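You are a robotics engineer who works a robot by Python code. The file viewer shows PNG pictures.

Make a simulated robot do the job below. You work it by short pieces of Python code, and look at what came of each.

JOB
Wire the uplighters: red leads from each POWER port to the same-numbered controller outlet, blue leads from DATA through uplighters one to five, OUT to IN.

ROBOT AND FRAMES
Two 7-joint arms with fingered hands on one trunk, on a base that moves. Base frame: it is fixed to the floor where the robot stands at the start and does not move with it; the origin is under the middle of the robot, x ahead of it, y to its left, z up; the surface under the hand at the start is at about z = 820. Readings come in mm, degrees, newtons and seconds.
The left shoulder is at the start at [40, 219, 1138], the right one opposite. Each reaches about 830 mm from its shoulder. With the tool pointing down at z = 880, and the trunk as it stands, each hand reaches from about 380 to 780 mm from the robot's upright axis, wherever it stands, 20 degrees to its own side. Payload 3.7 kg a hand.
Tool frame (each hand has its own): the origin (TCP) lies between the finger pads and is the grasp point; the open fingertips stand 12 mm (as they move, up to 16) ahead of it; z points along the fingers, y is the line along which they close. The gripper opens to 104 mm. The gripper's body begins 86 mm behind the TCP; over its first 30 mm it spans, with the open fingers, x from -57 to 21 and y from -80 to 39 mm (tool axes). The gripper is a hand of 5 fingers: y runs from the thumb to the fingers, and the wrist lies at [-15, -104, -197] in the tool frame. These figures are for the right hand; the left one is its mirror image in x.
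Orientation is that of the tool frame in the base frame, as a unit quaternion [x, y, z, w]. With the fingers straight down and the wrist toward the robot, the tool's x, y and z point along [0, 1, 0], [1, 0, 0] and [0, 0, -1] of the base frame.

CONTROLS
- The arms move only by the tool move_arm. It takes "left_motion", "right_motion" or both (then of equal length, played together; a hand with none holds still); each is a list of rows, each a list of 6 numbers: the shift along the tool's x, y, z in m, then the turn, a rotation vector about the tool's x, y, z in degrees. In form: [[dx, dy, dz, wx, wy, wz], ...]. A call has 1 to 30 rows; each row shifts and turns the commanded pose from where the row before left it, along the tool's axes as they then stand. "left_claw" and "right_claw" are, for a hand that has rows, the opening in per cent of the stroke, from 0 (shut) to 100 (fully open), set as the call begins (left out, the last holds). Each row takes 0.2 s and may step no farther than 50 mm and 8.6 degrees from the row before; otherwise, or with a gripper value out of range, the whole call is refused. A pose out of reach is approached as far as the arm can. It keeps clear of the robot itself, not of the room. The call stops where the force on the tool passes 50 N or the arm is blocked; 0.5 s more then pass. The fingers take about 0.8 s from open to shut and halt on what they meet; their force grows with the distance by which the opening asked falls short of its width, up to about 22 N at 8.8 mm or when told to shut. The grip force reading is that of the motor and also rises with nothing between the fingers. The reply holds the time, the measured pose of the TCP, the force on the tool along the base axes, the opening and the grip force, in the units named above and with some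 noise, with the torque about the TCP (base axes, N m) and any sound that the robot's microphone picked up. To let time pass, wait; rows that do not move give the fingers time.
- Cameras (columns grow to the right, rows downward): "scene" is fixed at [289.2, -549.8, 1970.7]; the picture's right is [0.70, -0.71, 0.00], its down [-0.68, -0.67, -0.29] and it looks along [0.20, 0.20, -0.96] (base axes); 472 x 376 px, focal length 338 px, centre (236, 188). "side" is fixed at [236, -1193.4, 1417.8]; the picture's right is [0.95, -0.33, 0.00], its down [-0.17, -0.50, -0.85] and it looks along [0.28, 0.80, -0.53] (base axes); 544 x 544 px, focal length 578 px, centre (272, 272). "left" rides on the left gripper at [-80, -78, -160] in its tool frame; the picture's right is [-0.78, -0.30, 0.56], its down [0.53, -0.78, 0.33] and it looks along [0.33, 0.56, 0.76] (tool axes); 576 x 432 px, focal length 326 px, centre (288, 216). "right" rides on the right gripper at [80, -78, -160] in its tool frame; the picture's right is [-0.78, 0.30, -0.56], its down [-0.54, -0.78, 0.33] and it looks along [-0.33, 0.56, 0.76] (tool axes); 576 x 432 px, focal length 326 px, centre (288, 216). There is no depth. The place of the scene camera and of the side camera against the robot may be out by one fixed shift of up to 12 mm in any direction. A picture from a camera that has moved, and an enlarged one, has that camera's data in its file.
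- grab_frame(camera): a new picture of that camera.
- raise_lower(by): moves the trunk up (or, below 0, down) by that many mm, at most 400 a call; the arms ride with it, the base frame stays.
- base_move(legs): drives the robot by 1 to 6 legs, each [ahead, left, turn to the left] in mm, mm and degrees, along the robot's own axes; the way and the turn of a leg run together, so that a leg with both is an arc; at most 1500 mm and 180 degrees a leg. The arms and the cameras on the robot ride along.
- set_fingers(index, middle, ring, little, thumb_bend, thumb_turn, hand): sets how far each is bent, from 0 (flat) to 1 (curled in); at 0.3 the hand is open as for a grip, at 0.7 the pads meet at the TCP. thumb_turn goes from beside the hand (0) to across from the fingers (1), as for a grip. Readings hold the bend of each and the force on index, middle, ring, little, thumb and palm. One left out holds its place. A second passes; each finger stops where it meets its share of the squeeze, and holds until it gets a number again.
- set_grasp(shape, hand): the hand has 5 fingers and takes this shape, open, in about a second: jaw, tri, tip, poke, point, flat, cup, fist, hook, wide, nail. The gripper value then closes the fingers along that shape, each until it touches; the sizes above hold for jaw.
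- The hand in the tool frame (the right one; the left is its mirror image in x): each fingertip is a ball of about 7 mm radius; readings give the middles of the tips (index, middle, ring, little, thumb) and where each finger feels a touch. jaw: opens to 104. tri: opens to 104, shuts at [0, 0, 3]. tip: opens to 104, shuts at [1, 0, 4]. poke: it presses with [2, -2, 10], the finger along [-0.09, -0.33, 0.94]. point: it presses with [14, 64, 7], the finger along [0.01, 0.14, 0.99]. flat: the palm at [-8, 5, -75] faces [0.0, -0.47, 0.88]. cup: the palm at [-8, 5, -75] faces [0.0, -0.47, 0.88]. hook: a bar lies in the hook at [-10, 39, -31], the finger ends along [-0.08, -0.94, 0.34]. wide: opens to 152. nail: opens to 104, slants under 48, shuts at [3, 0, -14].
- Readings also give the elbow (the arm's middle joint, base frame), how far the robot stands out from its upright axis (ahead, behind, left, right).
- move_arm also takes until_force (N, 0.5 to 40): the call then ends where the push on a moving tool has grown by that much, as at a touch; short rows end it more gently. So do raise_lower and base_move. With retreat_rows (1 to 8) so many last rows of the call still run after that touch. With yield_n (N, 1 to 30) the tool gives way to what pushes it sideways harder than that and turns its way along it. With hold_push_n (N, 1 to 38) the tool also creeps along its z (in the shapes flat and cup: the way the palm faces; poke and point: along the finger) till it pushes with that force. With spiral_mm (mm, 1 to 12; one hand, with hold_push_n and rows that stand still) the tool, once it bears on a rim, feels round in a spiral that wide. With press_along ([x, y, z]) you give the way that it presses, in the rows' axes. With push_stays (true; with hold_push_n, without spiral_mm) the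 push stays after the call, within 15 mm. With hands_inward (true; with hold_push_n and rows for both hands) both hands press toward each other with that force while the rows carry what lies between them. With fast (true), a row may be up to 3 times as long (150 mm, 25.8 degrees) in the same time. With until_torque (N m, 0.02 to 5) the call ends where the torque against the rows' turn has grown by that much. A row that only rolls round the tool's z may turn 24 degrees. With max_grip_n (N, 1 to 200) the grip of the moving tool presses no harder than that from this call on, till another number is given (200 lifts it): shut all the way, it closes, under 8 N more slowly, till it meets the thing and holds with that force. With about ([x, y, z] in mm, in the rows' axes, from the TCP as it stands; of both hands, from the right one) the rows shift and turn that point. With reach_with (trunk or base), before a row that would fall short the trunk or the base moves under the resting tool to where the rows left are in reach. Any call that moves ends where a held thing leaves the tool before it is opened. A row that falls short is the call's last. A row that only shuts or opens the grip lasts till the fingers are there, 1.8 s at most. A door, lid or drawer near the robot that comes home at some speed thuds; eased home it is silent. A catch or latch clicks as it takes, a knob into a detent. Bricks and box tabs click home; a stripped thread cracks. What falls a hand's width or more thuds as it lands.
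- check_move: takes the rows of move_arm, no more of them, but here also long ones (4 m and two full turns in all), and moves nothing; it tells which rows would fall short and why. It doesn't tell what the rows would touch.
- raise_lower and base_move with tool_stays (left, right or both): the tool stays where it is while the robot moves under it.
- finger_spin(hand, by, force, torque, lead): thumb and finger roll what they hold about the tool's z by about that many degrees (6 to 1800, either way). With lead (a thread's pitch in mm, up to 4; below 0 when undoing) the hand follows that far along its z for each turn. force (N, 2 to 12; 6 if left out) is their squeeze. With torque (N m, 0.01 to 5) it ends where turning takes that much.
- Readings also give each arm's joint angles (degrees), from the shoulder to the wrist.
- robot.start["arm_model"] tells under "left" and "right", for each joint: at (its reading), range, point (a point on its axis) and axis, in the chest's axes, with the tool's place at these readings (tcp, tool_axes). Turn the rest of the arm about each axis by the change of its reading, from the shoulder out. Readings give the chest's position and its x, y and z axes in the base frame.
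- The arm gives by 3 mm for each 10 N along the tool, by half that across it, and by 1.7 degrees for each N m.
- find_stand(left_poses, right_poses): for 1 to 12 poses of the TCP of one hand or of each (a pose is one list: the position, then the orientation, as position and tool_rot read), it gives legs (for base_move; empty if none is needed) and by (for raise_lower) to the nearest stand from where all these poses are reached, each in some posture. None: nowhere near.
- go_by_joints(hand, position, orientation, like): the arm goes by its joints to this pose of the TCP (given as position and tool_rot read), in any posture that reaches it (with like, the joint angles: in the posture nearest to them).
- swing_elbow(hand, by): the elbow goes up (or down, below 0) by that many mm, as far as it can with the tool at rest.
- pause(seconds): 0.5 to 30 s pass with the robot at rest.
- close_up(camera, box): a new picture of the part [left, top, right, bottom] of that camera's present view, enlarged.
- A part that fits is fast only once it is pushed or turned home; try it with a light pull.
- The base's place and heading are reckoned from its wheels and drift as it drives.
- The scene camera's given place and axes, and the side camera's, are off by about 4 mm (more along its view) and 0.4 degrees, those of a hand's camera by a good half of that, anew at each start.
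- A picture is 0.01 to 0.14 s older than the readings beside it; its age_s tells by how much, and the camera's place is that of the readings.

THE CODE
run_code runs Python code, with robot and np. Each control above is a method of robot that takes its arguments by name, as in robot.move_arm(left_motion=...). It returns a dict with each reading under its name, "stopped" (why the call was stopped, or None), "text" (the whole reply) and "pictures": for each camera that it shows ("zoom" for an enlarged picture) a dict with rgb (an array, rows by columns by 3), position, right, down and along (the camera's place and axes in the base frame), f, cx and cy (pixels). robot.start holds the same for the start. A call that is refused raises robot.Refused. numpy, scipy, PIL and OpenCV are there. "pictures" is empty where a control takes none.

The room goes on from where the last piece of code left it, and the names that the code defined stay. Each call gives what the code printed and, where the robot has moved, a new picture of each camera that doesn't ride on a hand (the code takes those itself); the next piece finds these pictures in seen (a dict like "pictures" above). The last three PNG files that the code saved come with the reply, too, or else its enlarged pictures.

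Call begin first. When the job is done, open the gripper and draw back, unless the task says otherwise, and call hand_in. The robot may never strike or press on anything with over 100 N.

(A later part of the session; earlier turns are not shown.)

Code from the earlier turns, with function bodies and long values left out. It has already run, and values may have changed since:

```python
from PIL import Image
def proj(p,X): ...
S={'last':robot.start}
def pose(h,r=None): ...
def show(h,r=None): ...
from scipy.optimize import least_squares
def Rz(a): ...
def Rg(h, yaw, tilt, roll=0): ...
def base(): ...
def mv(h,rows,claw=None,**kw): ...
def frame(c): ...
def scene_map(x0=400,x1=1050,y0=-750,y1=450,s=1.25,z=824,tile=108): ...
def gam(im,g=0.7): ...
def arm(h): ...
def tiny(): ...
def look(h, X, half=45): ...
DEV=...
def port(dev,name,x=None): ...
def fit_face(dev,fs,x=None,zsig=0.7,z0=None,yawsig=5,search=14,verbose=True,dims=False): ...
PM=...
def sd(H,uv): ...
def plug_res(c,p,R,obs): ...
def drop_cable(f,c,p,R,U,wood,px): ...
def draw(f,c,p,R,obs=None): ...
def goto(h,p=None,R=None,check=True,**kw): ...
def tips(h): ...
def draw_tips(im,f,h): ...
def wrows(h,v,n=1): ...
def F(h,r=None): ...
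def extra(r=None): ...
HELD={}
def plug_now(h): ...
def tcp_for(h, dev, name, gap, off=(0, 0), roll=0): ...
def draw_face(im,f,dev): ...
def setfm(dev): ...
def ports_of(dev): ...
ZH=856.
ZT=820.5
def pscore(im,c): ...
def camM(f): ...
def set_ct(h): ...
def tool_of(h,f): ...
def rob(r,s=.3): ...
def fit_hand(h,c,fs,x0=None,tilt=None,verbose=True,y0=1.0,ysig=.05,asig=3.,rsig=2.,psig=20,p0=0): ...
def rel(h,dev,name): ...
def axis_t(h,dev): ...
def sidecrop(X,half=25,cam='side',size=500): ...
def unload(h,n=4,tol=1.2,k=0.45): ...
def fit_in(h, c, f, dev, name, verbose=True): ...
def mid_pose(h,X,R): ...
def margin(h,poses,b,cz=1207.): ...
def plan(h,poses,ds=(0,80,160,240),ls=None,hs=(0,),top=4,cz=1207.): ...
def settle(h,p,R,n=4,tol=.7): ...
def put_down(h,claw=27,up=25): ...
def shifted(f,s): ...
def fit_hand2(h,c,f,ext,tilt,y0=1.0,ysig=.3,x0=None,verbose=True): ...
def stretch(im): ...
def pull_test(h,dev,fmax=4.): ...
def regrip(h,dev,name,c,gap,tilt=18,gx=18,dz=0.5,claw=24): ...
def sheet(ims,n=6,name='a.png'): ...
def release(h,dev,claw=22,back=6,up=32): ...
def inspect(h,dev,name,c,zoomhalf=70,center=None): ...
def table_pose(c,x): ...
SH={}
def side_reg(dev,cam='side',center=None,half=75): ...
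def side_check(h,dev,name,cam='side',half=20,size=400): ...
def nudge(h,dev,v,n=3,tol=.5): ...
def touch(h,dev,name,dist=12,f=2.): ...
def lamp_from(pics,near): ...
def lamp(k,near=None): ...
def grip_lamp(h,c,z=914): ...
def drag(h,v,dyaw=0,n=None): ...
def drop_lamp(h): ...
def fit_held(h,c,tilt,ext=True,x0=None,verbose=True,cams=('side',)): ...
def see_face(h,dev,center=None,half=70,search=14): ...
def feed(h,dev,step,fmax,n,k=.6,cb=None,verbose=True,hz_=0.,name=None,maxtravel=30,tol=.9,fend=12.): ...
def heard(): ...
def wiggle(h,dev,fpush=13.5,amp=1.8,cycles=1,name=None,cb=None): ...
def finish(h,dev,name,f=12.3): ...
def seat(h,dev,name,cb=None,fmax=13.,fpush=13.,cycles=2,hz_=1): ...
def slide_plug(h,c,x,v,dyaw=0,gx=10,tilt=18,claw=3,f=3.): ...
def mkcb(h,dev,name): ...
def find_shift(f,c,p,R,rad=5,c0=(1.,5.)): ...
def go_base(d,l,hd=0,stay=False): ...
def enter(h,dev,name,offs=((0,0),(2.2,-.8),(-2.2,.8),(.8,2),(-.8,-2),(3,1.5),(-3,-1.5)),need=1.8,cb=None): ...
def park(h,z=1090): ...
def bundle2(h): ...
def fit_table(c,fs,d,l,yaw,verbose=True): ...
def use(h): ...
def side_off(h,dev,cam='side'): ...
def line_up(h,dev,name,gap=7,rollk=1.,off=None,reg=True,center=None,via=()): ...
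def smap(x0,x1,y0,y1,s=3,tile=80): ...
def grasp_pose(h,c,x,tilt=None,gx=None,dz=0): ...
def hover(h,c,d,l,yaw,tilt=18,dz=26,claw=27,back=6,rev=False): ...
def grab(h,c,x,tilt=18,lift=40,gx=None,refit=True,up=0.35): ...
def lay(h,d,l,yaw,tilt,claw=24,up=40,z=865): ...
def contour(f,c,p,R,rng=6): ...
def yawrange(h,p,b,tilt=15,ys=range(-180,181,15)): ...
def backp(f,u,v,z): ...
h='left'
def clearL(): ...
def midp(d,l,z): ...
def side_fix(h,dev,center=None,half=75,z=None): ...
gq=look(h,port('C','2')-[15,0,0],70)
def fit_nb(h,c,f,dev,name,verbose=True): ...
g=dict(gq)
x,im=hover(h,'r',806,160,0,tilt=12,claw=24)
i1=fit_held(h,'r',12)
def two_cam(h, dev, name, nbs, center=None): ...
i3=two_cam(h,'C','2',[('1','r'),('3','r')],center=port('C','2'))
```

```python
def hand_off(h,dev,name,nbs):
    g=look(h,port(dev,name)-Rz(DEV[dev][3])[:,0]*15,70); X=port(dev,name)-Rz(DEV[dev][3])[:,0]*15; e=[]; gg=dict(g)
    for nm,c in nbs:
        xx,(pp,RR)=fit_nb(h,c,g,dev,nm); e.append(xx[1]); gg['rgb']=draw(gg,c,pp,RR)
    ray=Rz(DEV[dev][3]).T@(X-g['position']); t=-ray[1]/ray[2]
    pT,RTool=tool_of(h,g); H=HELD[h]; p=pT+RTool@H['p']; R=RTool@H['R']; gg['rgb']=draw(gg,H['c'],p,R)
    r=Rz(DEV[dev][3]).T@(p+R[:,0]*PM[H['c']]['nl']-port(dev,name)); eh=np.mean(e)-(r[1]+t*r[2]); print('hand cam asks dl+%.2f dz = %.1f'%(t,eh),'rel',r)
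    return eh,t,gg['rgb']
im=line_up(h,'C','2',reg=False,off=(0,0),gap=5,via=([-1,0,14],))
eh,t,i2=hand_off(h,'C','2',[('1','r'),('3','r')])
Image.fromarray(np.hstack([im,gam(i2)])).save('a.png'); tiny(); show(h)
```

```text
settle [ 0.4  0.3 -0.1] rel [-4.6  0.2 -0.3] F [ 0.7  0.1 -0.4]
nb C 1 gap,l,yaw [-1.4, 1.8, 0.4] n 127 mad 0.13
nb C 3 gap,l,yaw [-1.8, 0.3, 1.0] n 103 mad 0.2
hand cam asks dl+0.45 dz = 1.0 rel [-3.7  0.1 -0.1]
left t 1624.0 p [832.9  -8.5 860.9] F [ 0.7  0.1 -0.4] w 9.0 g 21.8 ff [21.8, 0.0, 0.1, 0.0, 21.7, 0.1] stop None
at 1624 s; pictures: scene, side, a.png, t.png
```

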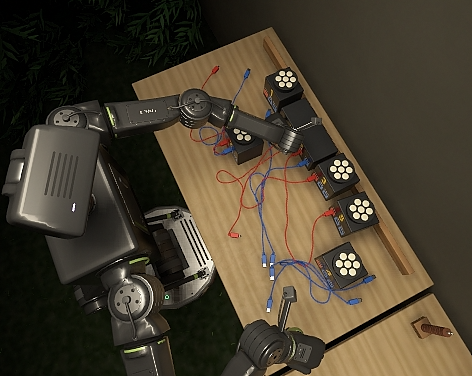

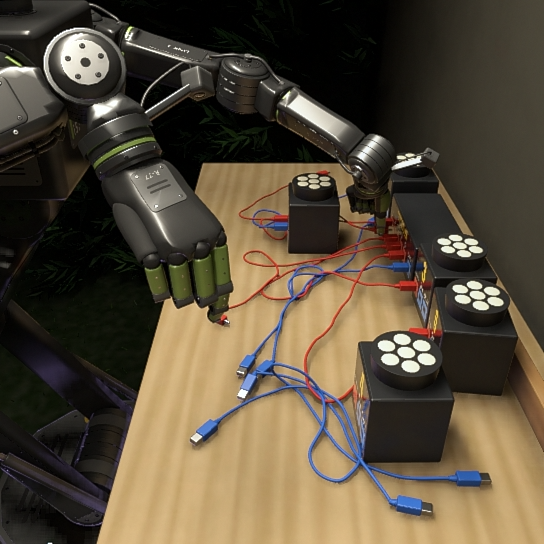

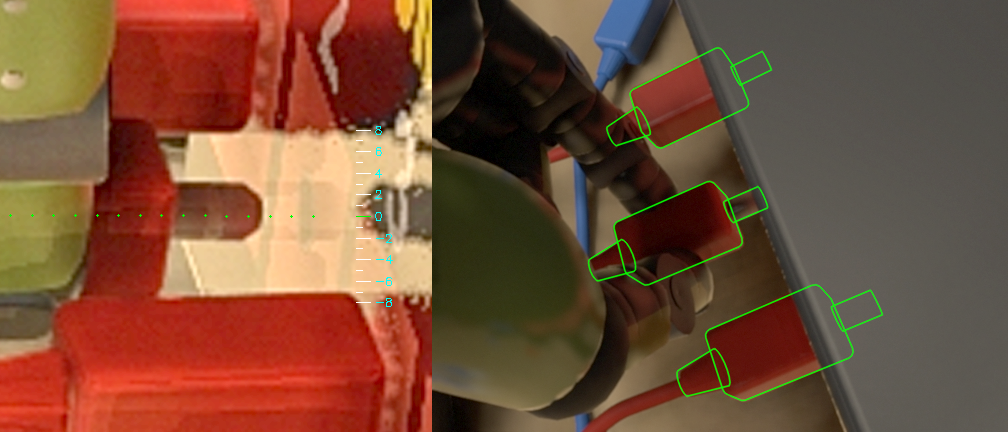

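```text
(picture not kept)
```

```python
nudge(h,'C',[0,1.3,-0.8]); print(rel(h,'C','2'))
ims=[]; cb=mkcb(h,'C','2'); cb()
ok=enter(h,'C','2',offs=((0,0),),need=1.5,cb=cb); print(ok)
Image.fromarray(side_check(h,'C','2',size=432)).save('b.png')
sheet(ims,2); tiny()
```

```text
[-3.1  0.8 -1.9]
try (0, 0) end [ 3.7  2.4 -1.1 -3.8  0.7  0.7] max 3.7
True
at 1633 s; pictures: scene, side, b.png, a.png, t.png
```

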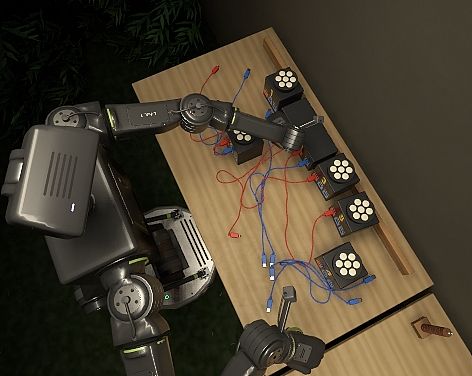

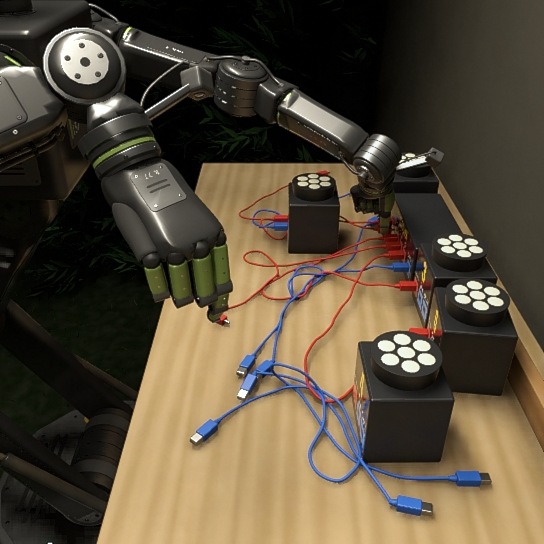

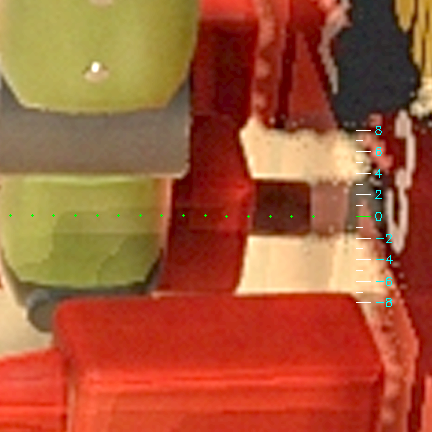

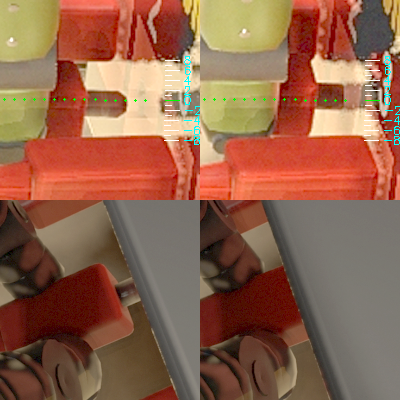

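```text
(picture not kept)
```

```python
ims=[]
ok2=seat(h,'C','2',cb=None); cb(); print('seated',ok2,S['snap']); show(h)
Image.fromarray(side_check(h,'C','2',size=432)).save('b.png'); tiny()
```

```text
feed 7 snap False
[[  4.5   3.8  -0.2  -5.7   1.1   0.8]
 [  4.5   4.6   1.5  -7.3  -0.6   0.6]
 [  5.1   4.    0.7 -10.2  -0.3   0.7]
 [  6.4   2.4   1.  -14.8   0.5   0.7]]
[ 0.  -1.8] [9.1 3.8 0.1] [-10.1  -0.6   1.3] ['heard: snap']
finish [ 11.    1.9  -0.5 -13.6   0.8   0.1]
seated True False
left t 1645.3 p [848.6  -7.  861. ] F [-13.8   0.4  -0.3] w 9.4 g 22.4 ff [21.3, 0.0, 0.1, 0.0, 20.5, 0.0] stop None
at 1645 s; pictures: scene, side, b.png, t.png
```

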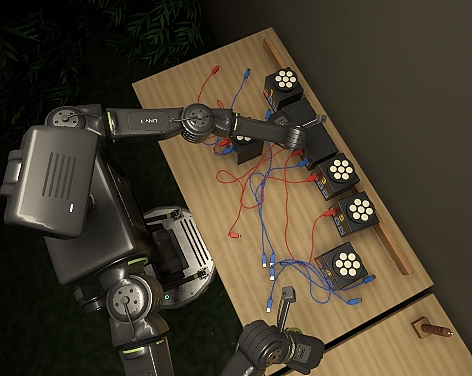

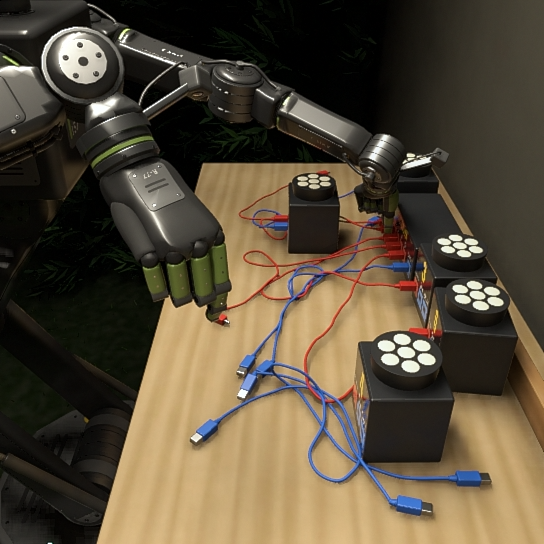

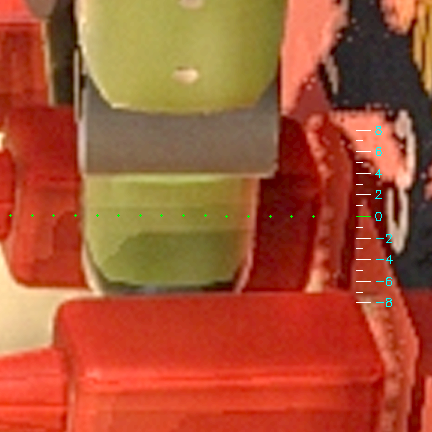

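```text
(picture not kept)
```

```python
release(h,'C',claw=17)
goto(h,[832,-5,1010],step=15,until_force=5)
clearL()
Image.fromarray(gam(look('side',[850,0,860],70)['rgb'])).save('b.png')
Image.fromarray(gam(smap(480,1000,-120,440,s=2))).save('m.png'); tiny()
```

```text
goto short left [1.4 3.  0.6] 0.1 []
goto short left [-3.8  0.3 -2.1] 0.5 []
at 1663 s; pictures: scene, side, b.png, m.png, t.png
```

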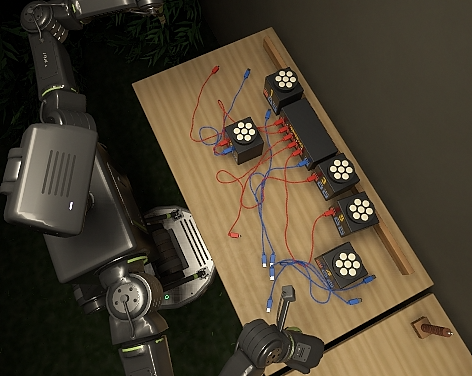

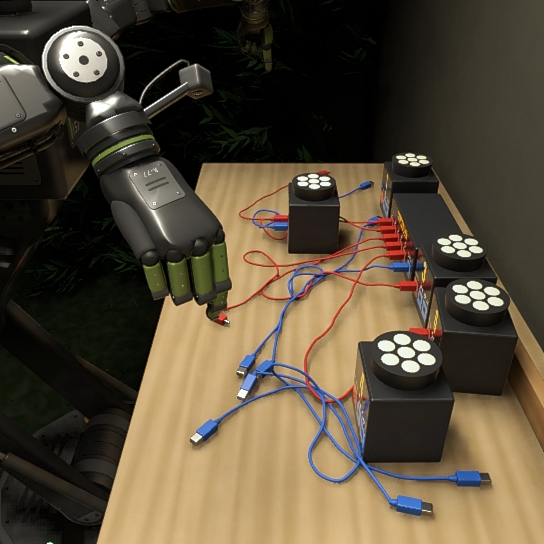

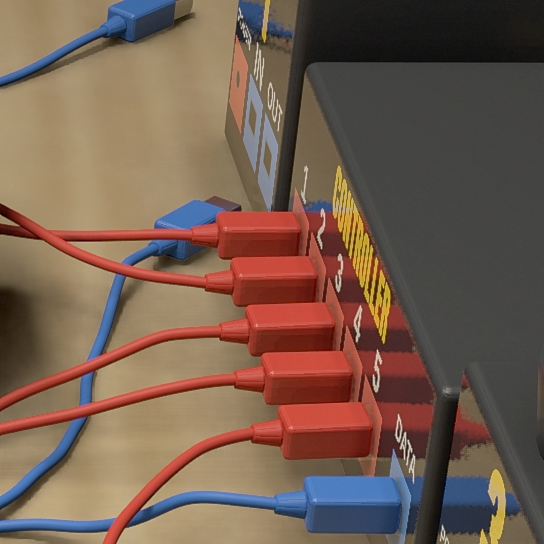

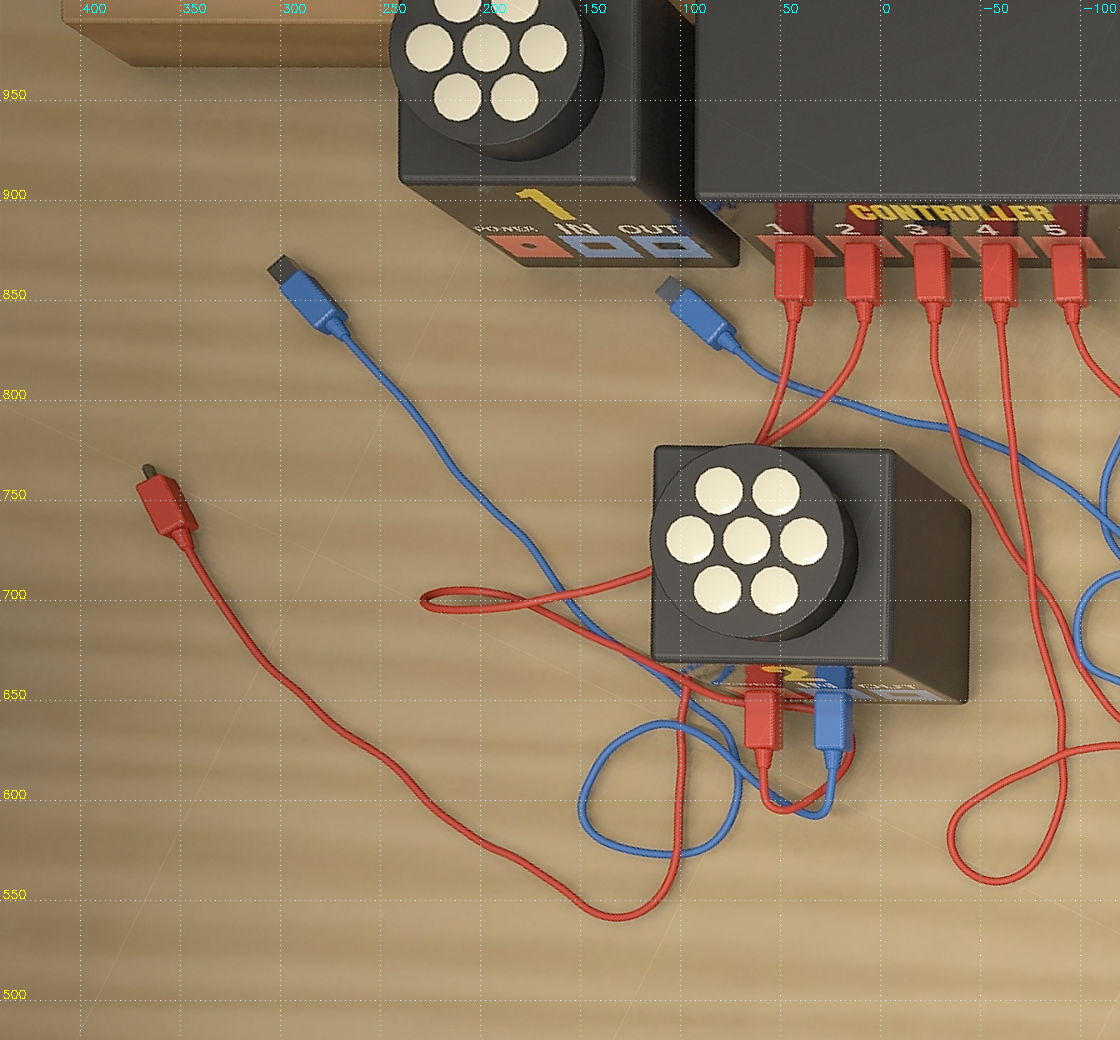

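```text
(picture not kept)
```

```python
S['rev']=False
goto(h,[790,150,1000],Rg(h,15,12),claw=25)
goto(h,[822,95,872],Rg(h,15,12),step=10,until_force=4)
f=look(h,[837,84,828],55); xb,(pp,RR)=fit_table('b',[f],837,83.4,48)
R=Rg(h,26,12); c0=np.array([xb[0],xb[1],ZT+7.3])-Rz(xb[2])[:,0]*3; p=c0-R@[0,0,3.6]
r=goto(h,p+[0,0,24],R,step=6,until_force=3); print(r['stopped'],settle(h,p+[0,0,20],R,n=1,tol=1))
f2=look(h,[837,84,828],55)
Image.fromarray(gam(np.hstack([draw(f,'b',pp,RR),draw(f2,'b',pp,RR)]))).save('a.png'); Image.fromarray(gam(look('side',[820,60,890],100)['rgb'])).save('b.png'); tiny()
```

```text
plug b [838.1, 85.7, 47.8, 0.0] n 139 mad 0.12
None [-1.7 -0.9  1.5]
at 1676 s; pictures: scene, side, a.png, b.png, t.png
```

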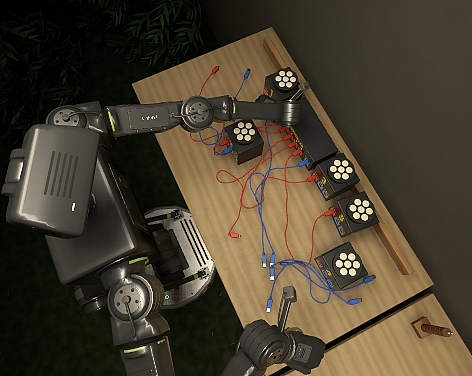

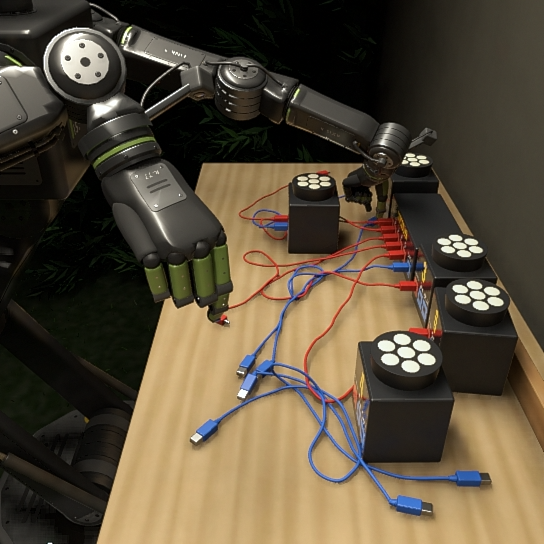

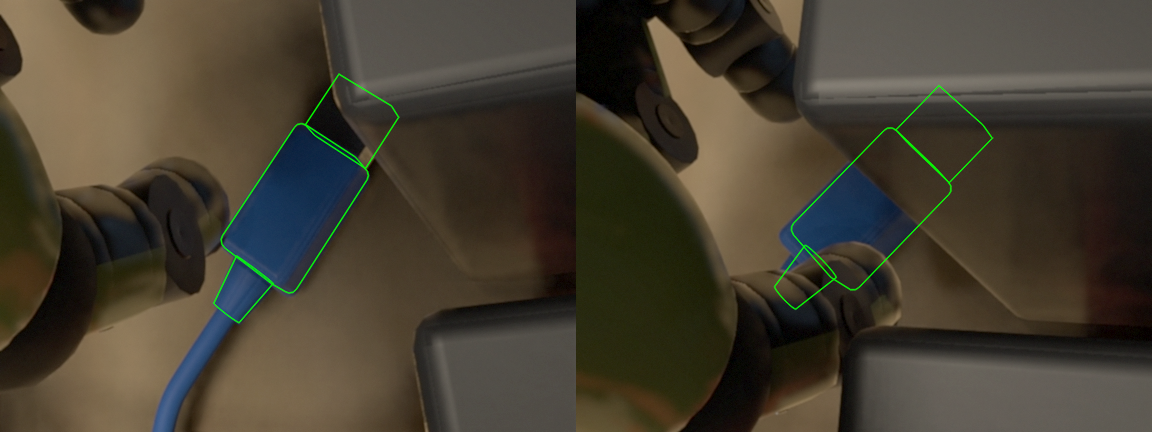

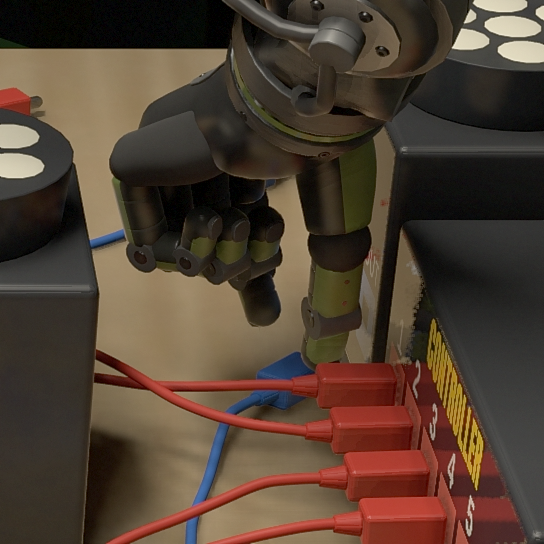

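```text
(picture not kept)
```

```python
mv(h,wrows(h,[-0.8,0.8,0]))
r=mv(h,wrows(h,[0,0,-25],25),until_force=2.5); mv(h,[[0]*6]*2); mid=pose(h)[0]+pose(h)[1]@[0,0,3.6]; print(mid,F(h),S['last'][h+'_touch'] if h+'_touch' in S['last'] else '')
if mid[2]<ZT+12:
    mv(h,wrows(h,[0,0,0.5+0.35*F(h)[2]])+[[0]*6]*2); r=mv(h,[[0]*6]*10,claw=0); show(h)
    mv(h,wrows(h,[-14,12,22],5),until_force=5); show(h)
Image.fromarray(gam(look(h,pose(h)[0],45)['rgb'])).save('a.png'); tiny()
```

```text
[829.5  85.  829. ] [0.2 0.4 1. ] [None, None, None, None, [6.0, -21.3, 11.5]]
left t 1686.6 p [828.4  85.4 834.5] F [-0.   0.4  0.9] w 10.5 g 21.8 ff [18.3, 0.0, 0.1, 0.0, 17.5, 0.0] stop None
left t 1688.3 p [814.6  96.1 856.1] F [ 0.1  0.3 -0.1] w 10.6 g 22.2 ff [18.0, 0.0, 0.1, 0.1, 17.5, 0.0] stop None
at 1688 s; pictures: scene, side, a.png, t.png
```

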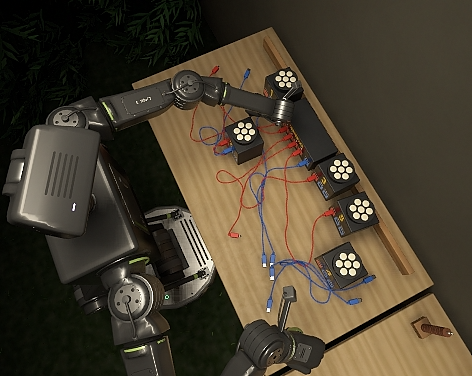

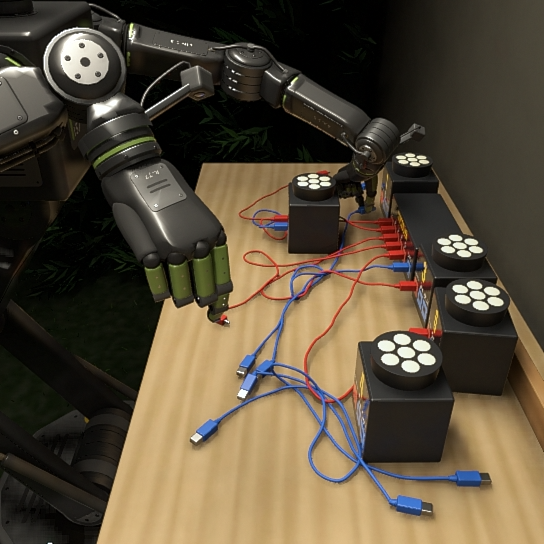

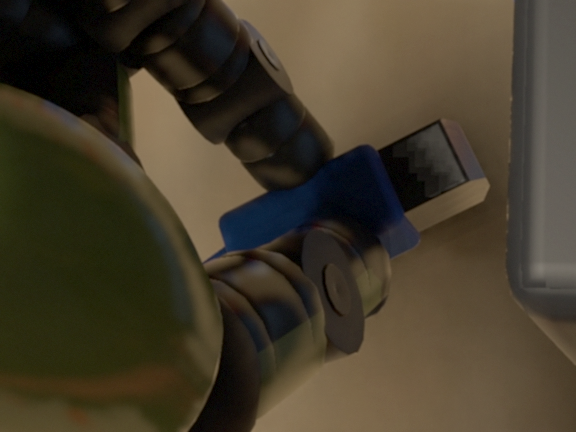

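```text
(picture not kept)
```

```python
goto(h,[816,96,856],Rg(h,2,12),step=6,astep=4,until_force=4)
put_down(h,claw=22,up=28)
f=look(h,[820,95,828],55); xb,(pp,RR)=fit_table('b',[f],821,95,15)
Image.fromarray(gam(draw(f,'b',pp,RR))).save('a.png'); tiny()
```

```text
plug b [819.3, 99.4, 46.2, 0.0] n 123 mad 0.14
at 1699 s; pictures: scene, side, a.png, t.png
```

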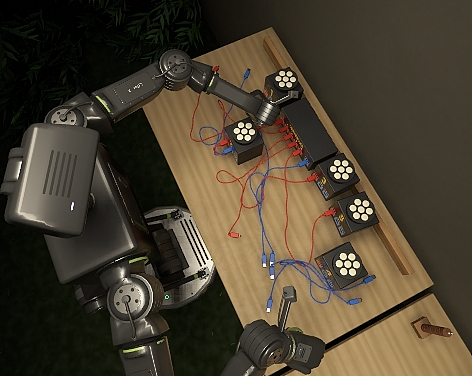

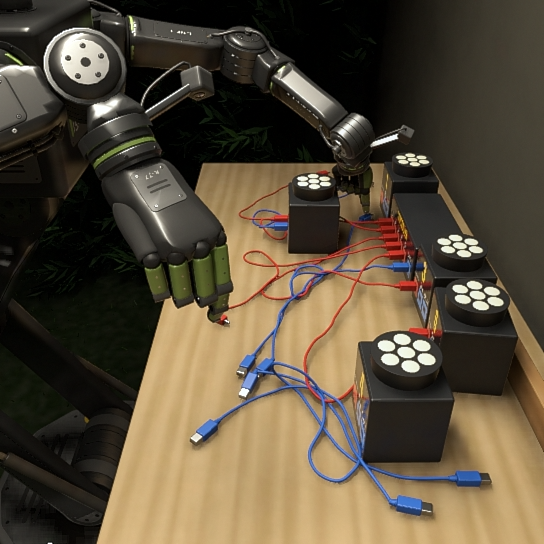

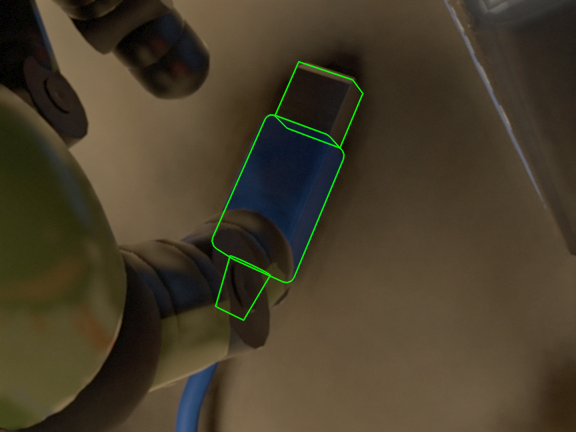

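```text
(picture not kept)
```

```python
goto(h,[800,130,990],Rg(h,5,15))
x,im=hover(h,'r',748-3.5,357-7.5,20,tilt=15,claw=25)
arm(h)
i0=grab(h,'r',x,tilt=15,lift=60)
for p,y in [([760,280,915],5),([770,215,905],-20),([775,190,890],-40)]:
    r=goto(h,p,Rg(h,y,15),step=15,astep=6,until_force=4)
DEV['1']=np.array([864,117,856,0.])
gA=look(h,DEV['1'][:3],70)
Image.fromarray(gam(i0)).save('a.png'); Image.fromarray(gam(draw_face(gA['rgb'].copy(),gA,'1'))).save('b.png'); tiny()
```

```text
goto short left [ 1.1  3.2 -0.2] 0.1 []
plug r [742.4, 351.6, 26.1, 0.1] n 141 mad 0.2
left q [  82.7   50.6 -110.2   77.  -123.2   85.5  -28.8] elbow [ 462.4  325.5 1175.1] chest [ 214.3 -131.4 1208.7]
plug r [742.0, 350.3, 25.9, 0.1] n 143 mad 0.22
F [-0.1  0.2  0.9] mid [737.9 349.2 828.7] err [-0.5  0.6]
width 8.0 8.0 grip 21.4 22.0
at 1729 s; pictures: scene, side, a.png, b.png, t.png
```

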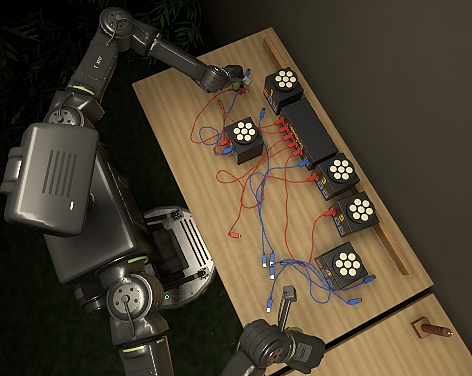

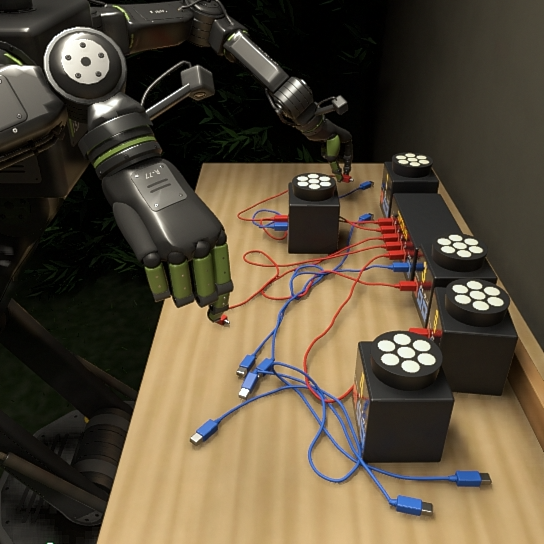

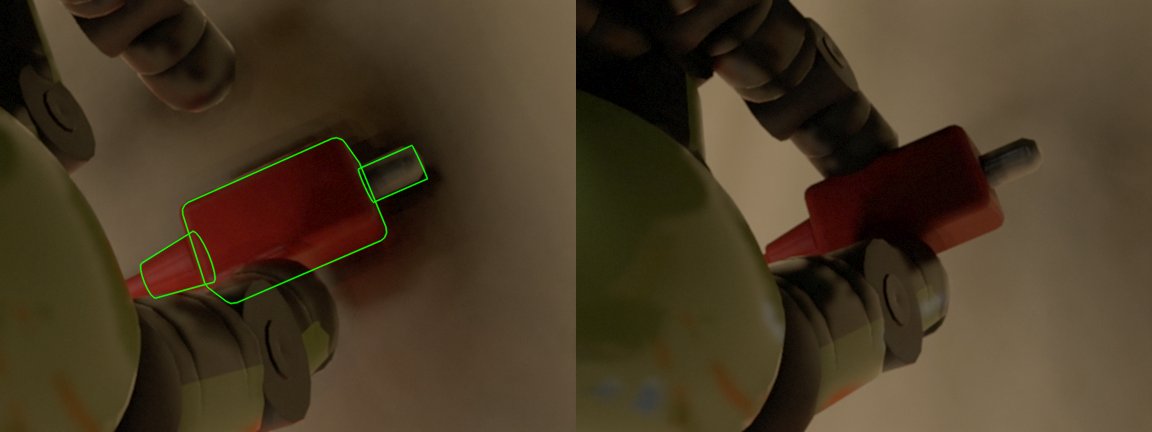

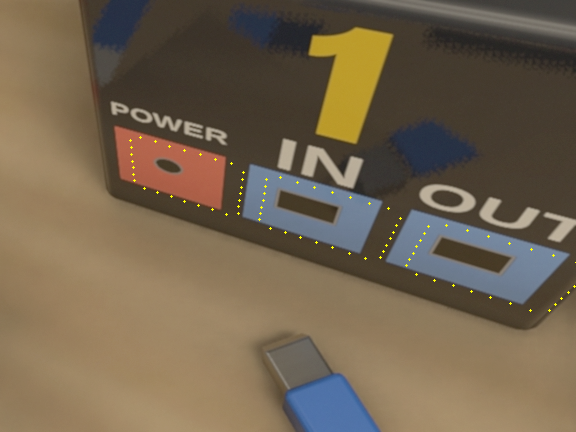

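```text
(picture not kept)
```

```python
DEV['1']=fit_face('1',[gA],zsig=1,z0=ZH,search=14)
goto(h,[768,155,868],Rg(h,0,15),step=10,astep=6,until_force=4)
gB=look(h,port('1','P')+[0,-15,0],60)
x1=fit_face('1',[gB],zsig=.3,z0=ZH,search=6)
DEV['1']=fit_face('1',[gA,gB],zsig=1,z0=ZH,search=6)
goto(h,[812,150,875],Rg(h,0,15),step=10,until_force=4)
i1=fit_held(h,'r',15)
Image.fromarray(gam(i1)).save('a.png'); Image.fromarray(gam(np.hstack([draw_face(g['rgb'].copy(),g,'1') for g in (gA,gB)]))).save('b.png')
Image.fromarray(gam(side_reg('1',half=60))).save('c.png')
```

```text
face 1 [864.17, 121.35, 857.59, 0.05] n 85 mad 0.35
goto short left [-2.  -1.5  1.8] 0.3 []
face 1 [863.96, 121.61, 857.78, 0.47] n 69 mad 0.25
face 1 [863.42, 121.24, 859.15, 0.16] n 152 mad 0.33
held [17.8, 2.3, -1.5, -2.3, 1.2, -0.9, -0.5, 4.3] n 300 mad 0.16
reg side 1 [0.5 0.5] n 55 mad 0.32
at 1734 s; pictures: scene, side, a.png, b.png, c.png
```

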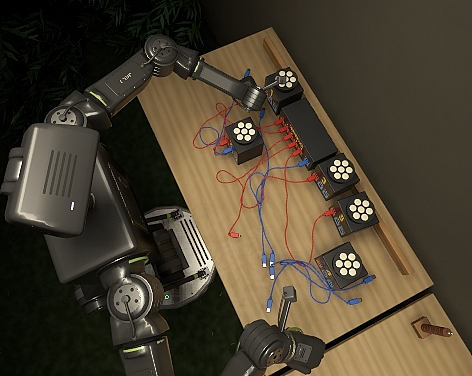

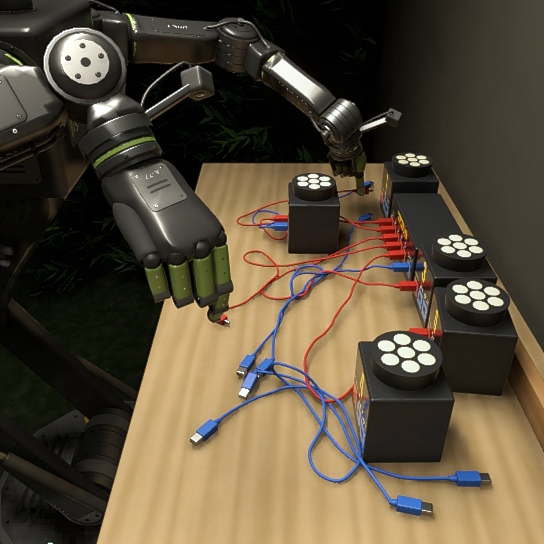

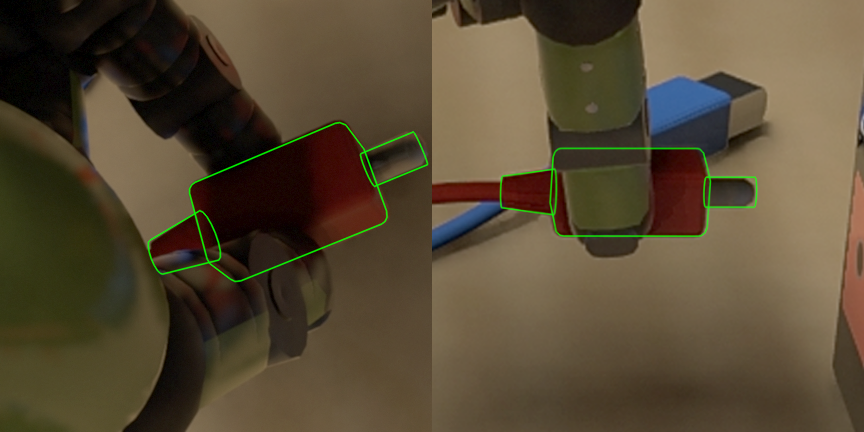

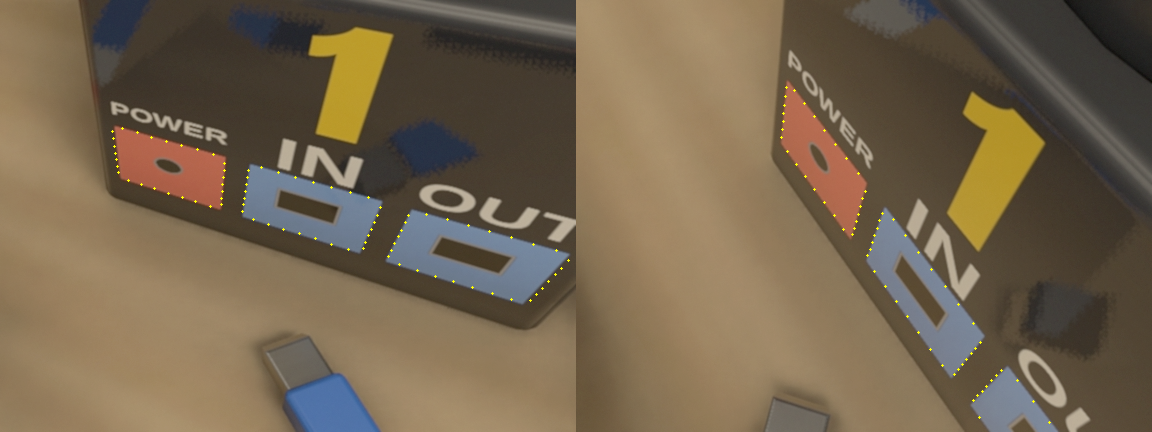

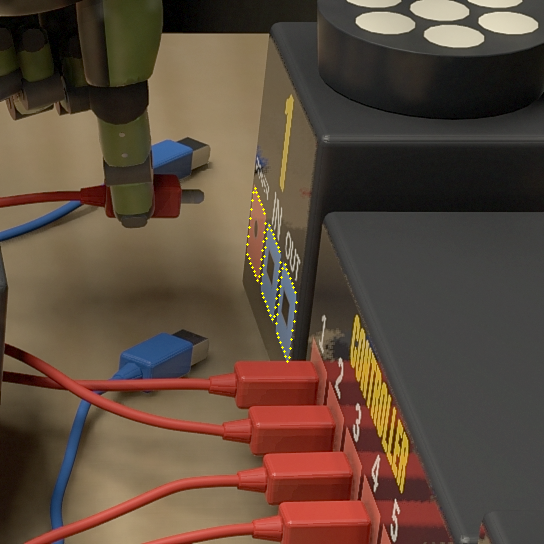

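```python
DEV['1']=np.array([863.2,123.9,854.0,0.2]); side_reg('1',half=60)
im=line_up(h,'1','P',reg=False,off=(0,0),gap=5,via=([-8,0,8],))
ims=[im]
ok=enter(h,'1','P',offs=((0,0),),need=1.5); print(ok)
ims.append(side_check(h,'1','P',size=432)); Image.fromarray(np.hstack(ims)).save('a.png'); tiny()
```

```text
reg side 1 [-0.7  4. ] n 56 mad 0.34
settle [ 1.5 -0.9 -0.8] rel [-3.5 -0.7 -0.8] F [-0.5  0.  -0.6]
try (0, 0) end [ 2.3 -2.4 -0.5 -4.1  0.   0.3] max 2.3
True
at 1746 s; pictures: scene, side, a.png, t.png
```

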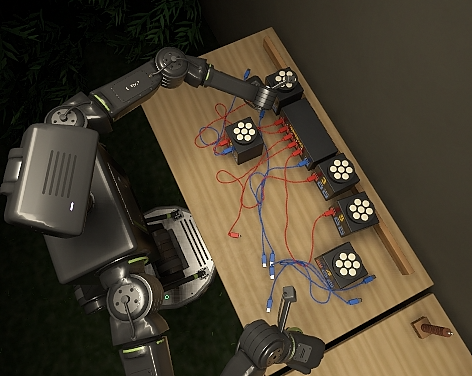

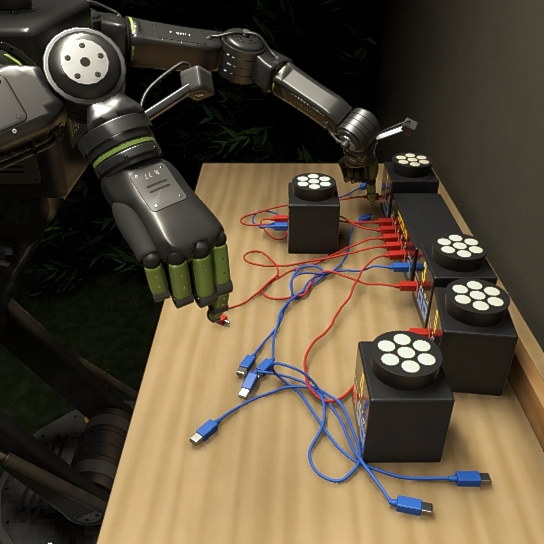

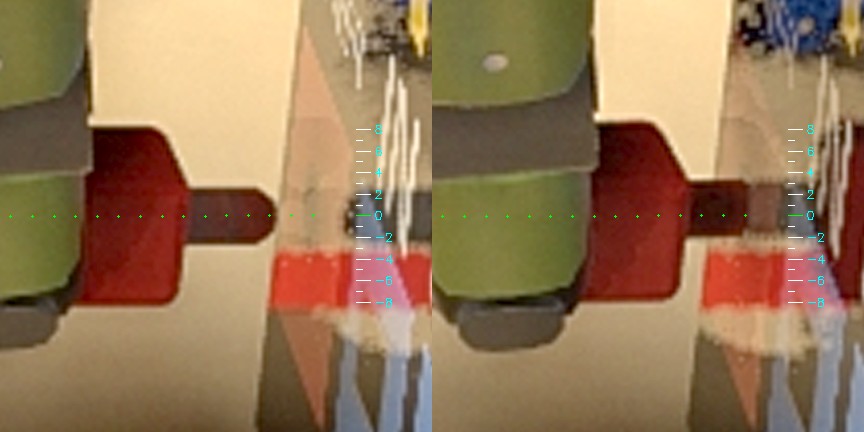

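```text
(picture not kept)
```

```python
ok2=seat(h,'1','P',cb=None,fmax=12.3); print('seated',ok2); show(h)
Image.fromarray(side_check(h,'1','P',size=432)).save('b.png'); tiny()
```

```text
feed 12 snap True
[[  3.5  -1.4   1.2  -5.4   0.    0.7]
 [  3.5  -3.    2.4  -7.3   0.3   0.9]
 [  5.9  -0.7   2.   -9.1   0.4   0.6]
 [  9.7  -0.1   2.   -8.2   1.    0.5]
 [ 10.    0.1   2.   -9.2   0.1  -0.5]
 [ 10.3   0.4   0.8 -10.3  -0.4  -0.1]]
seated True
left t 1757.0 p [846.1 155.5 859.5] F [-12.6   0.3   1. ] w 6.5 g 22.1 ff [20.9, 0.1, 0.0, 0.0, 21.0, 0.1] stop None
at 1757 s; pictures: scene, side, b.png, t.png
```

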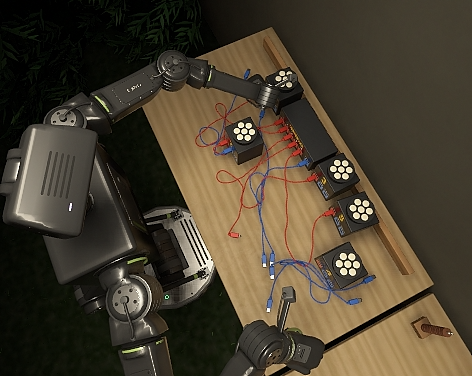

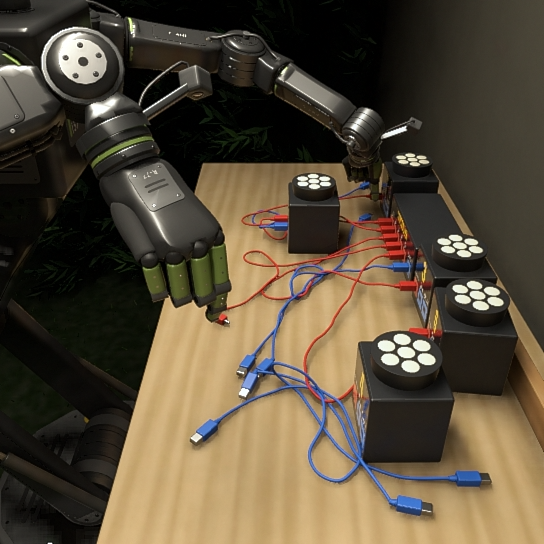

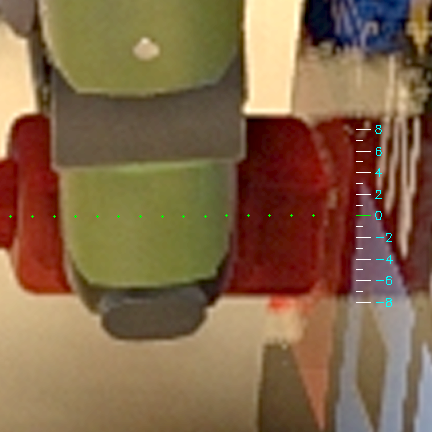

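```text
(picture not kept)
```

```python
release(h,'1',claw=22,back=10)
goto(h,[800,170,1005],step=15,until_force=5)
clearL()
b=base(); goto('right',[b[0]+250,b[1]-560,1090],Rg('right',10,5))
Image.fromarray(gam(scene_map())).save('a.png')
Image.fromarray(gam(smap(470,900,-680,-30,s=2.3))).save('m.png'); tiny()
```

```text
goto short left [-3.3  2.  -3.6] 0.2 []
at 1773 s; pictures: scene, side, a.png, m.png, t.png
```

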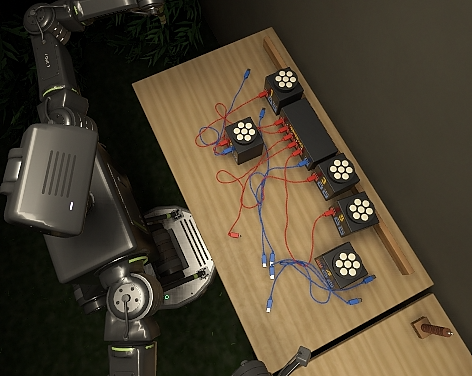

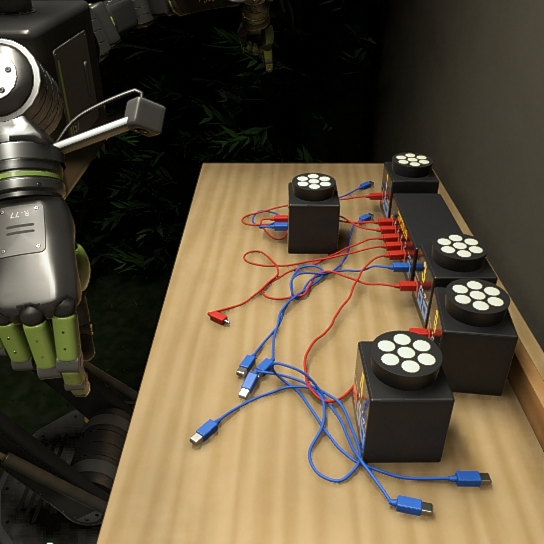

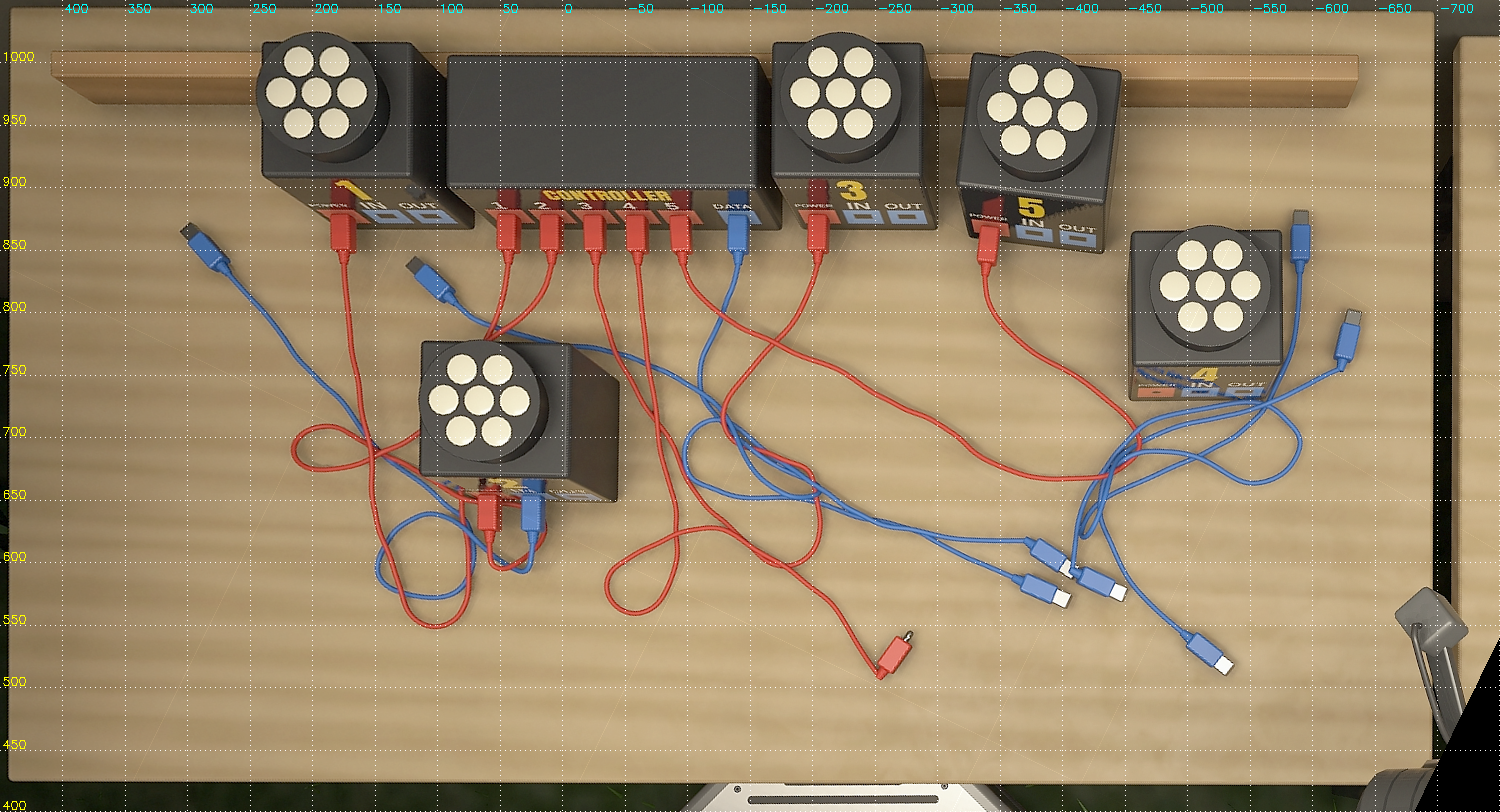

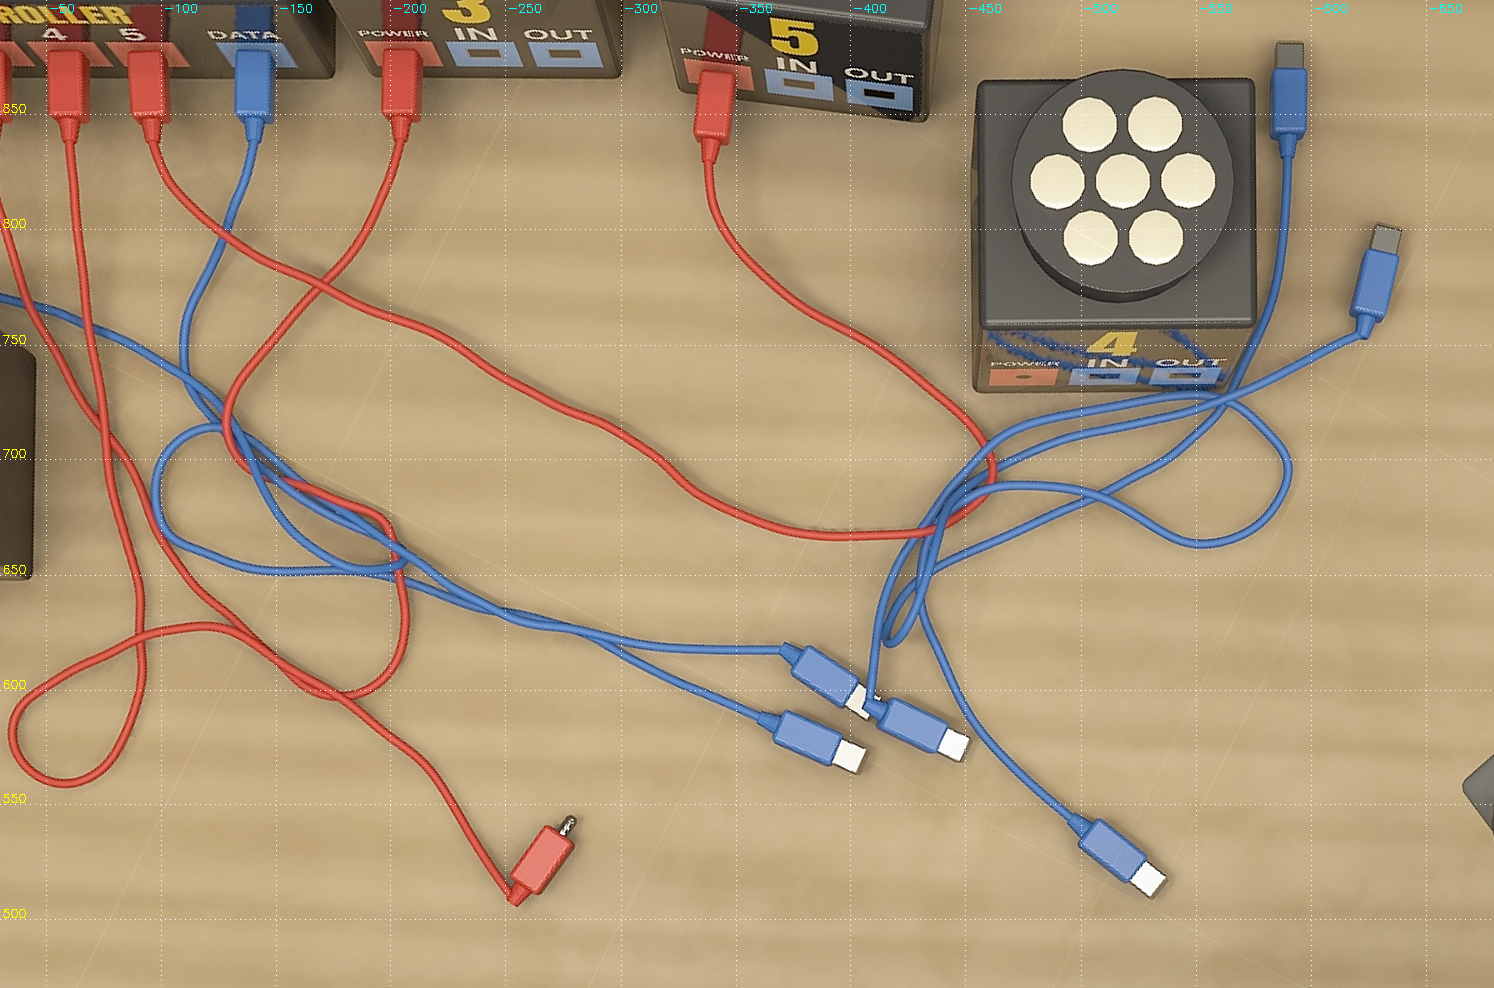

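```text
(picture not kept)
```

```python
a=smap(590,750,-600,-380,s=5,tile=79); Image.fromarray(gam(a)).save('a.png')
a=smap(580,770,-270,-70,s=5,tile=79); Image.fromarray(gam(a)).save('b.png')
Image.fromarray(gam(look('side',[670,-470,825],90)['rgb'])).save('c.png')
```

```text
at 1773 s; pictures: a.png, b.png, c.png
```

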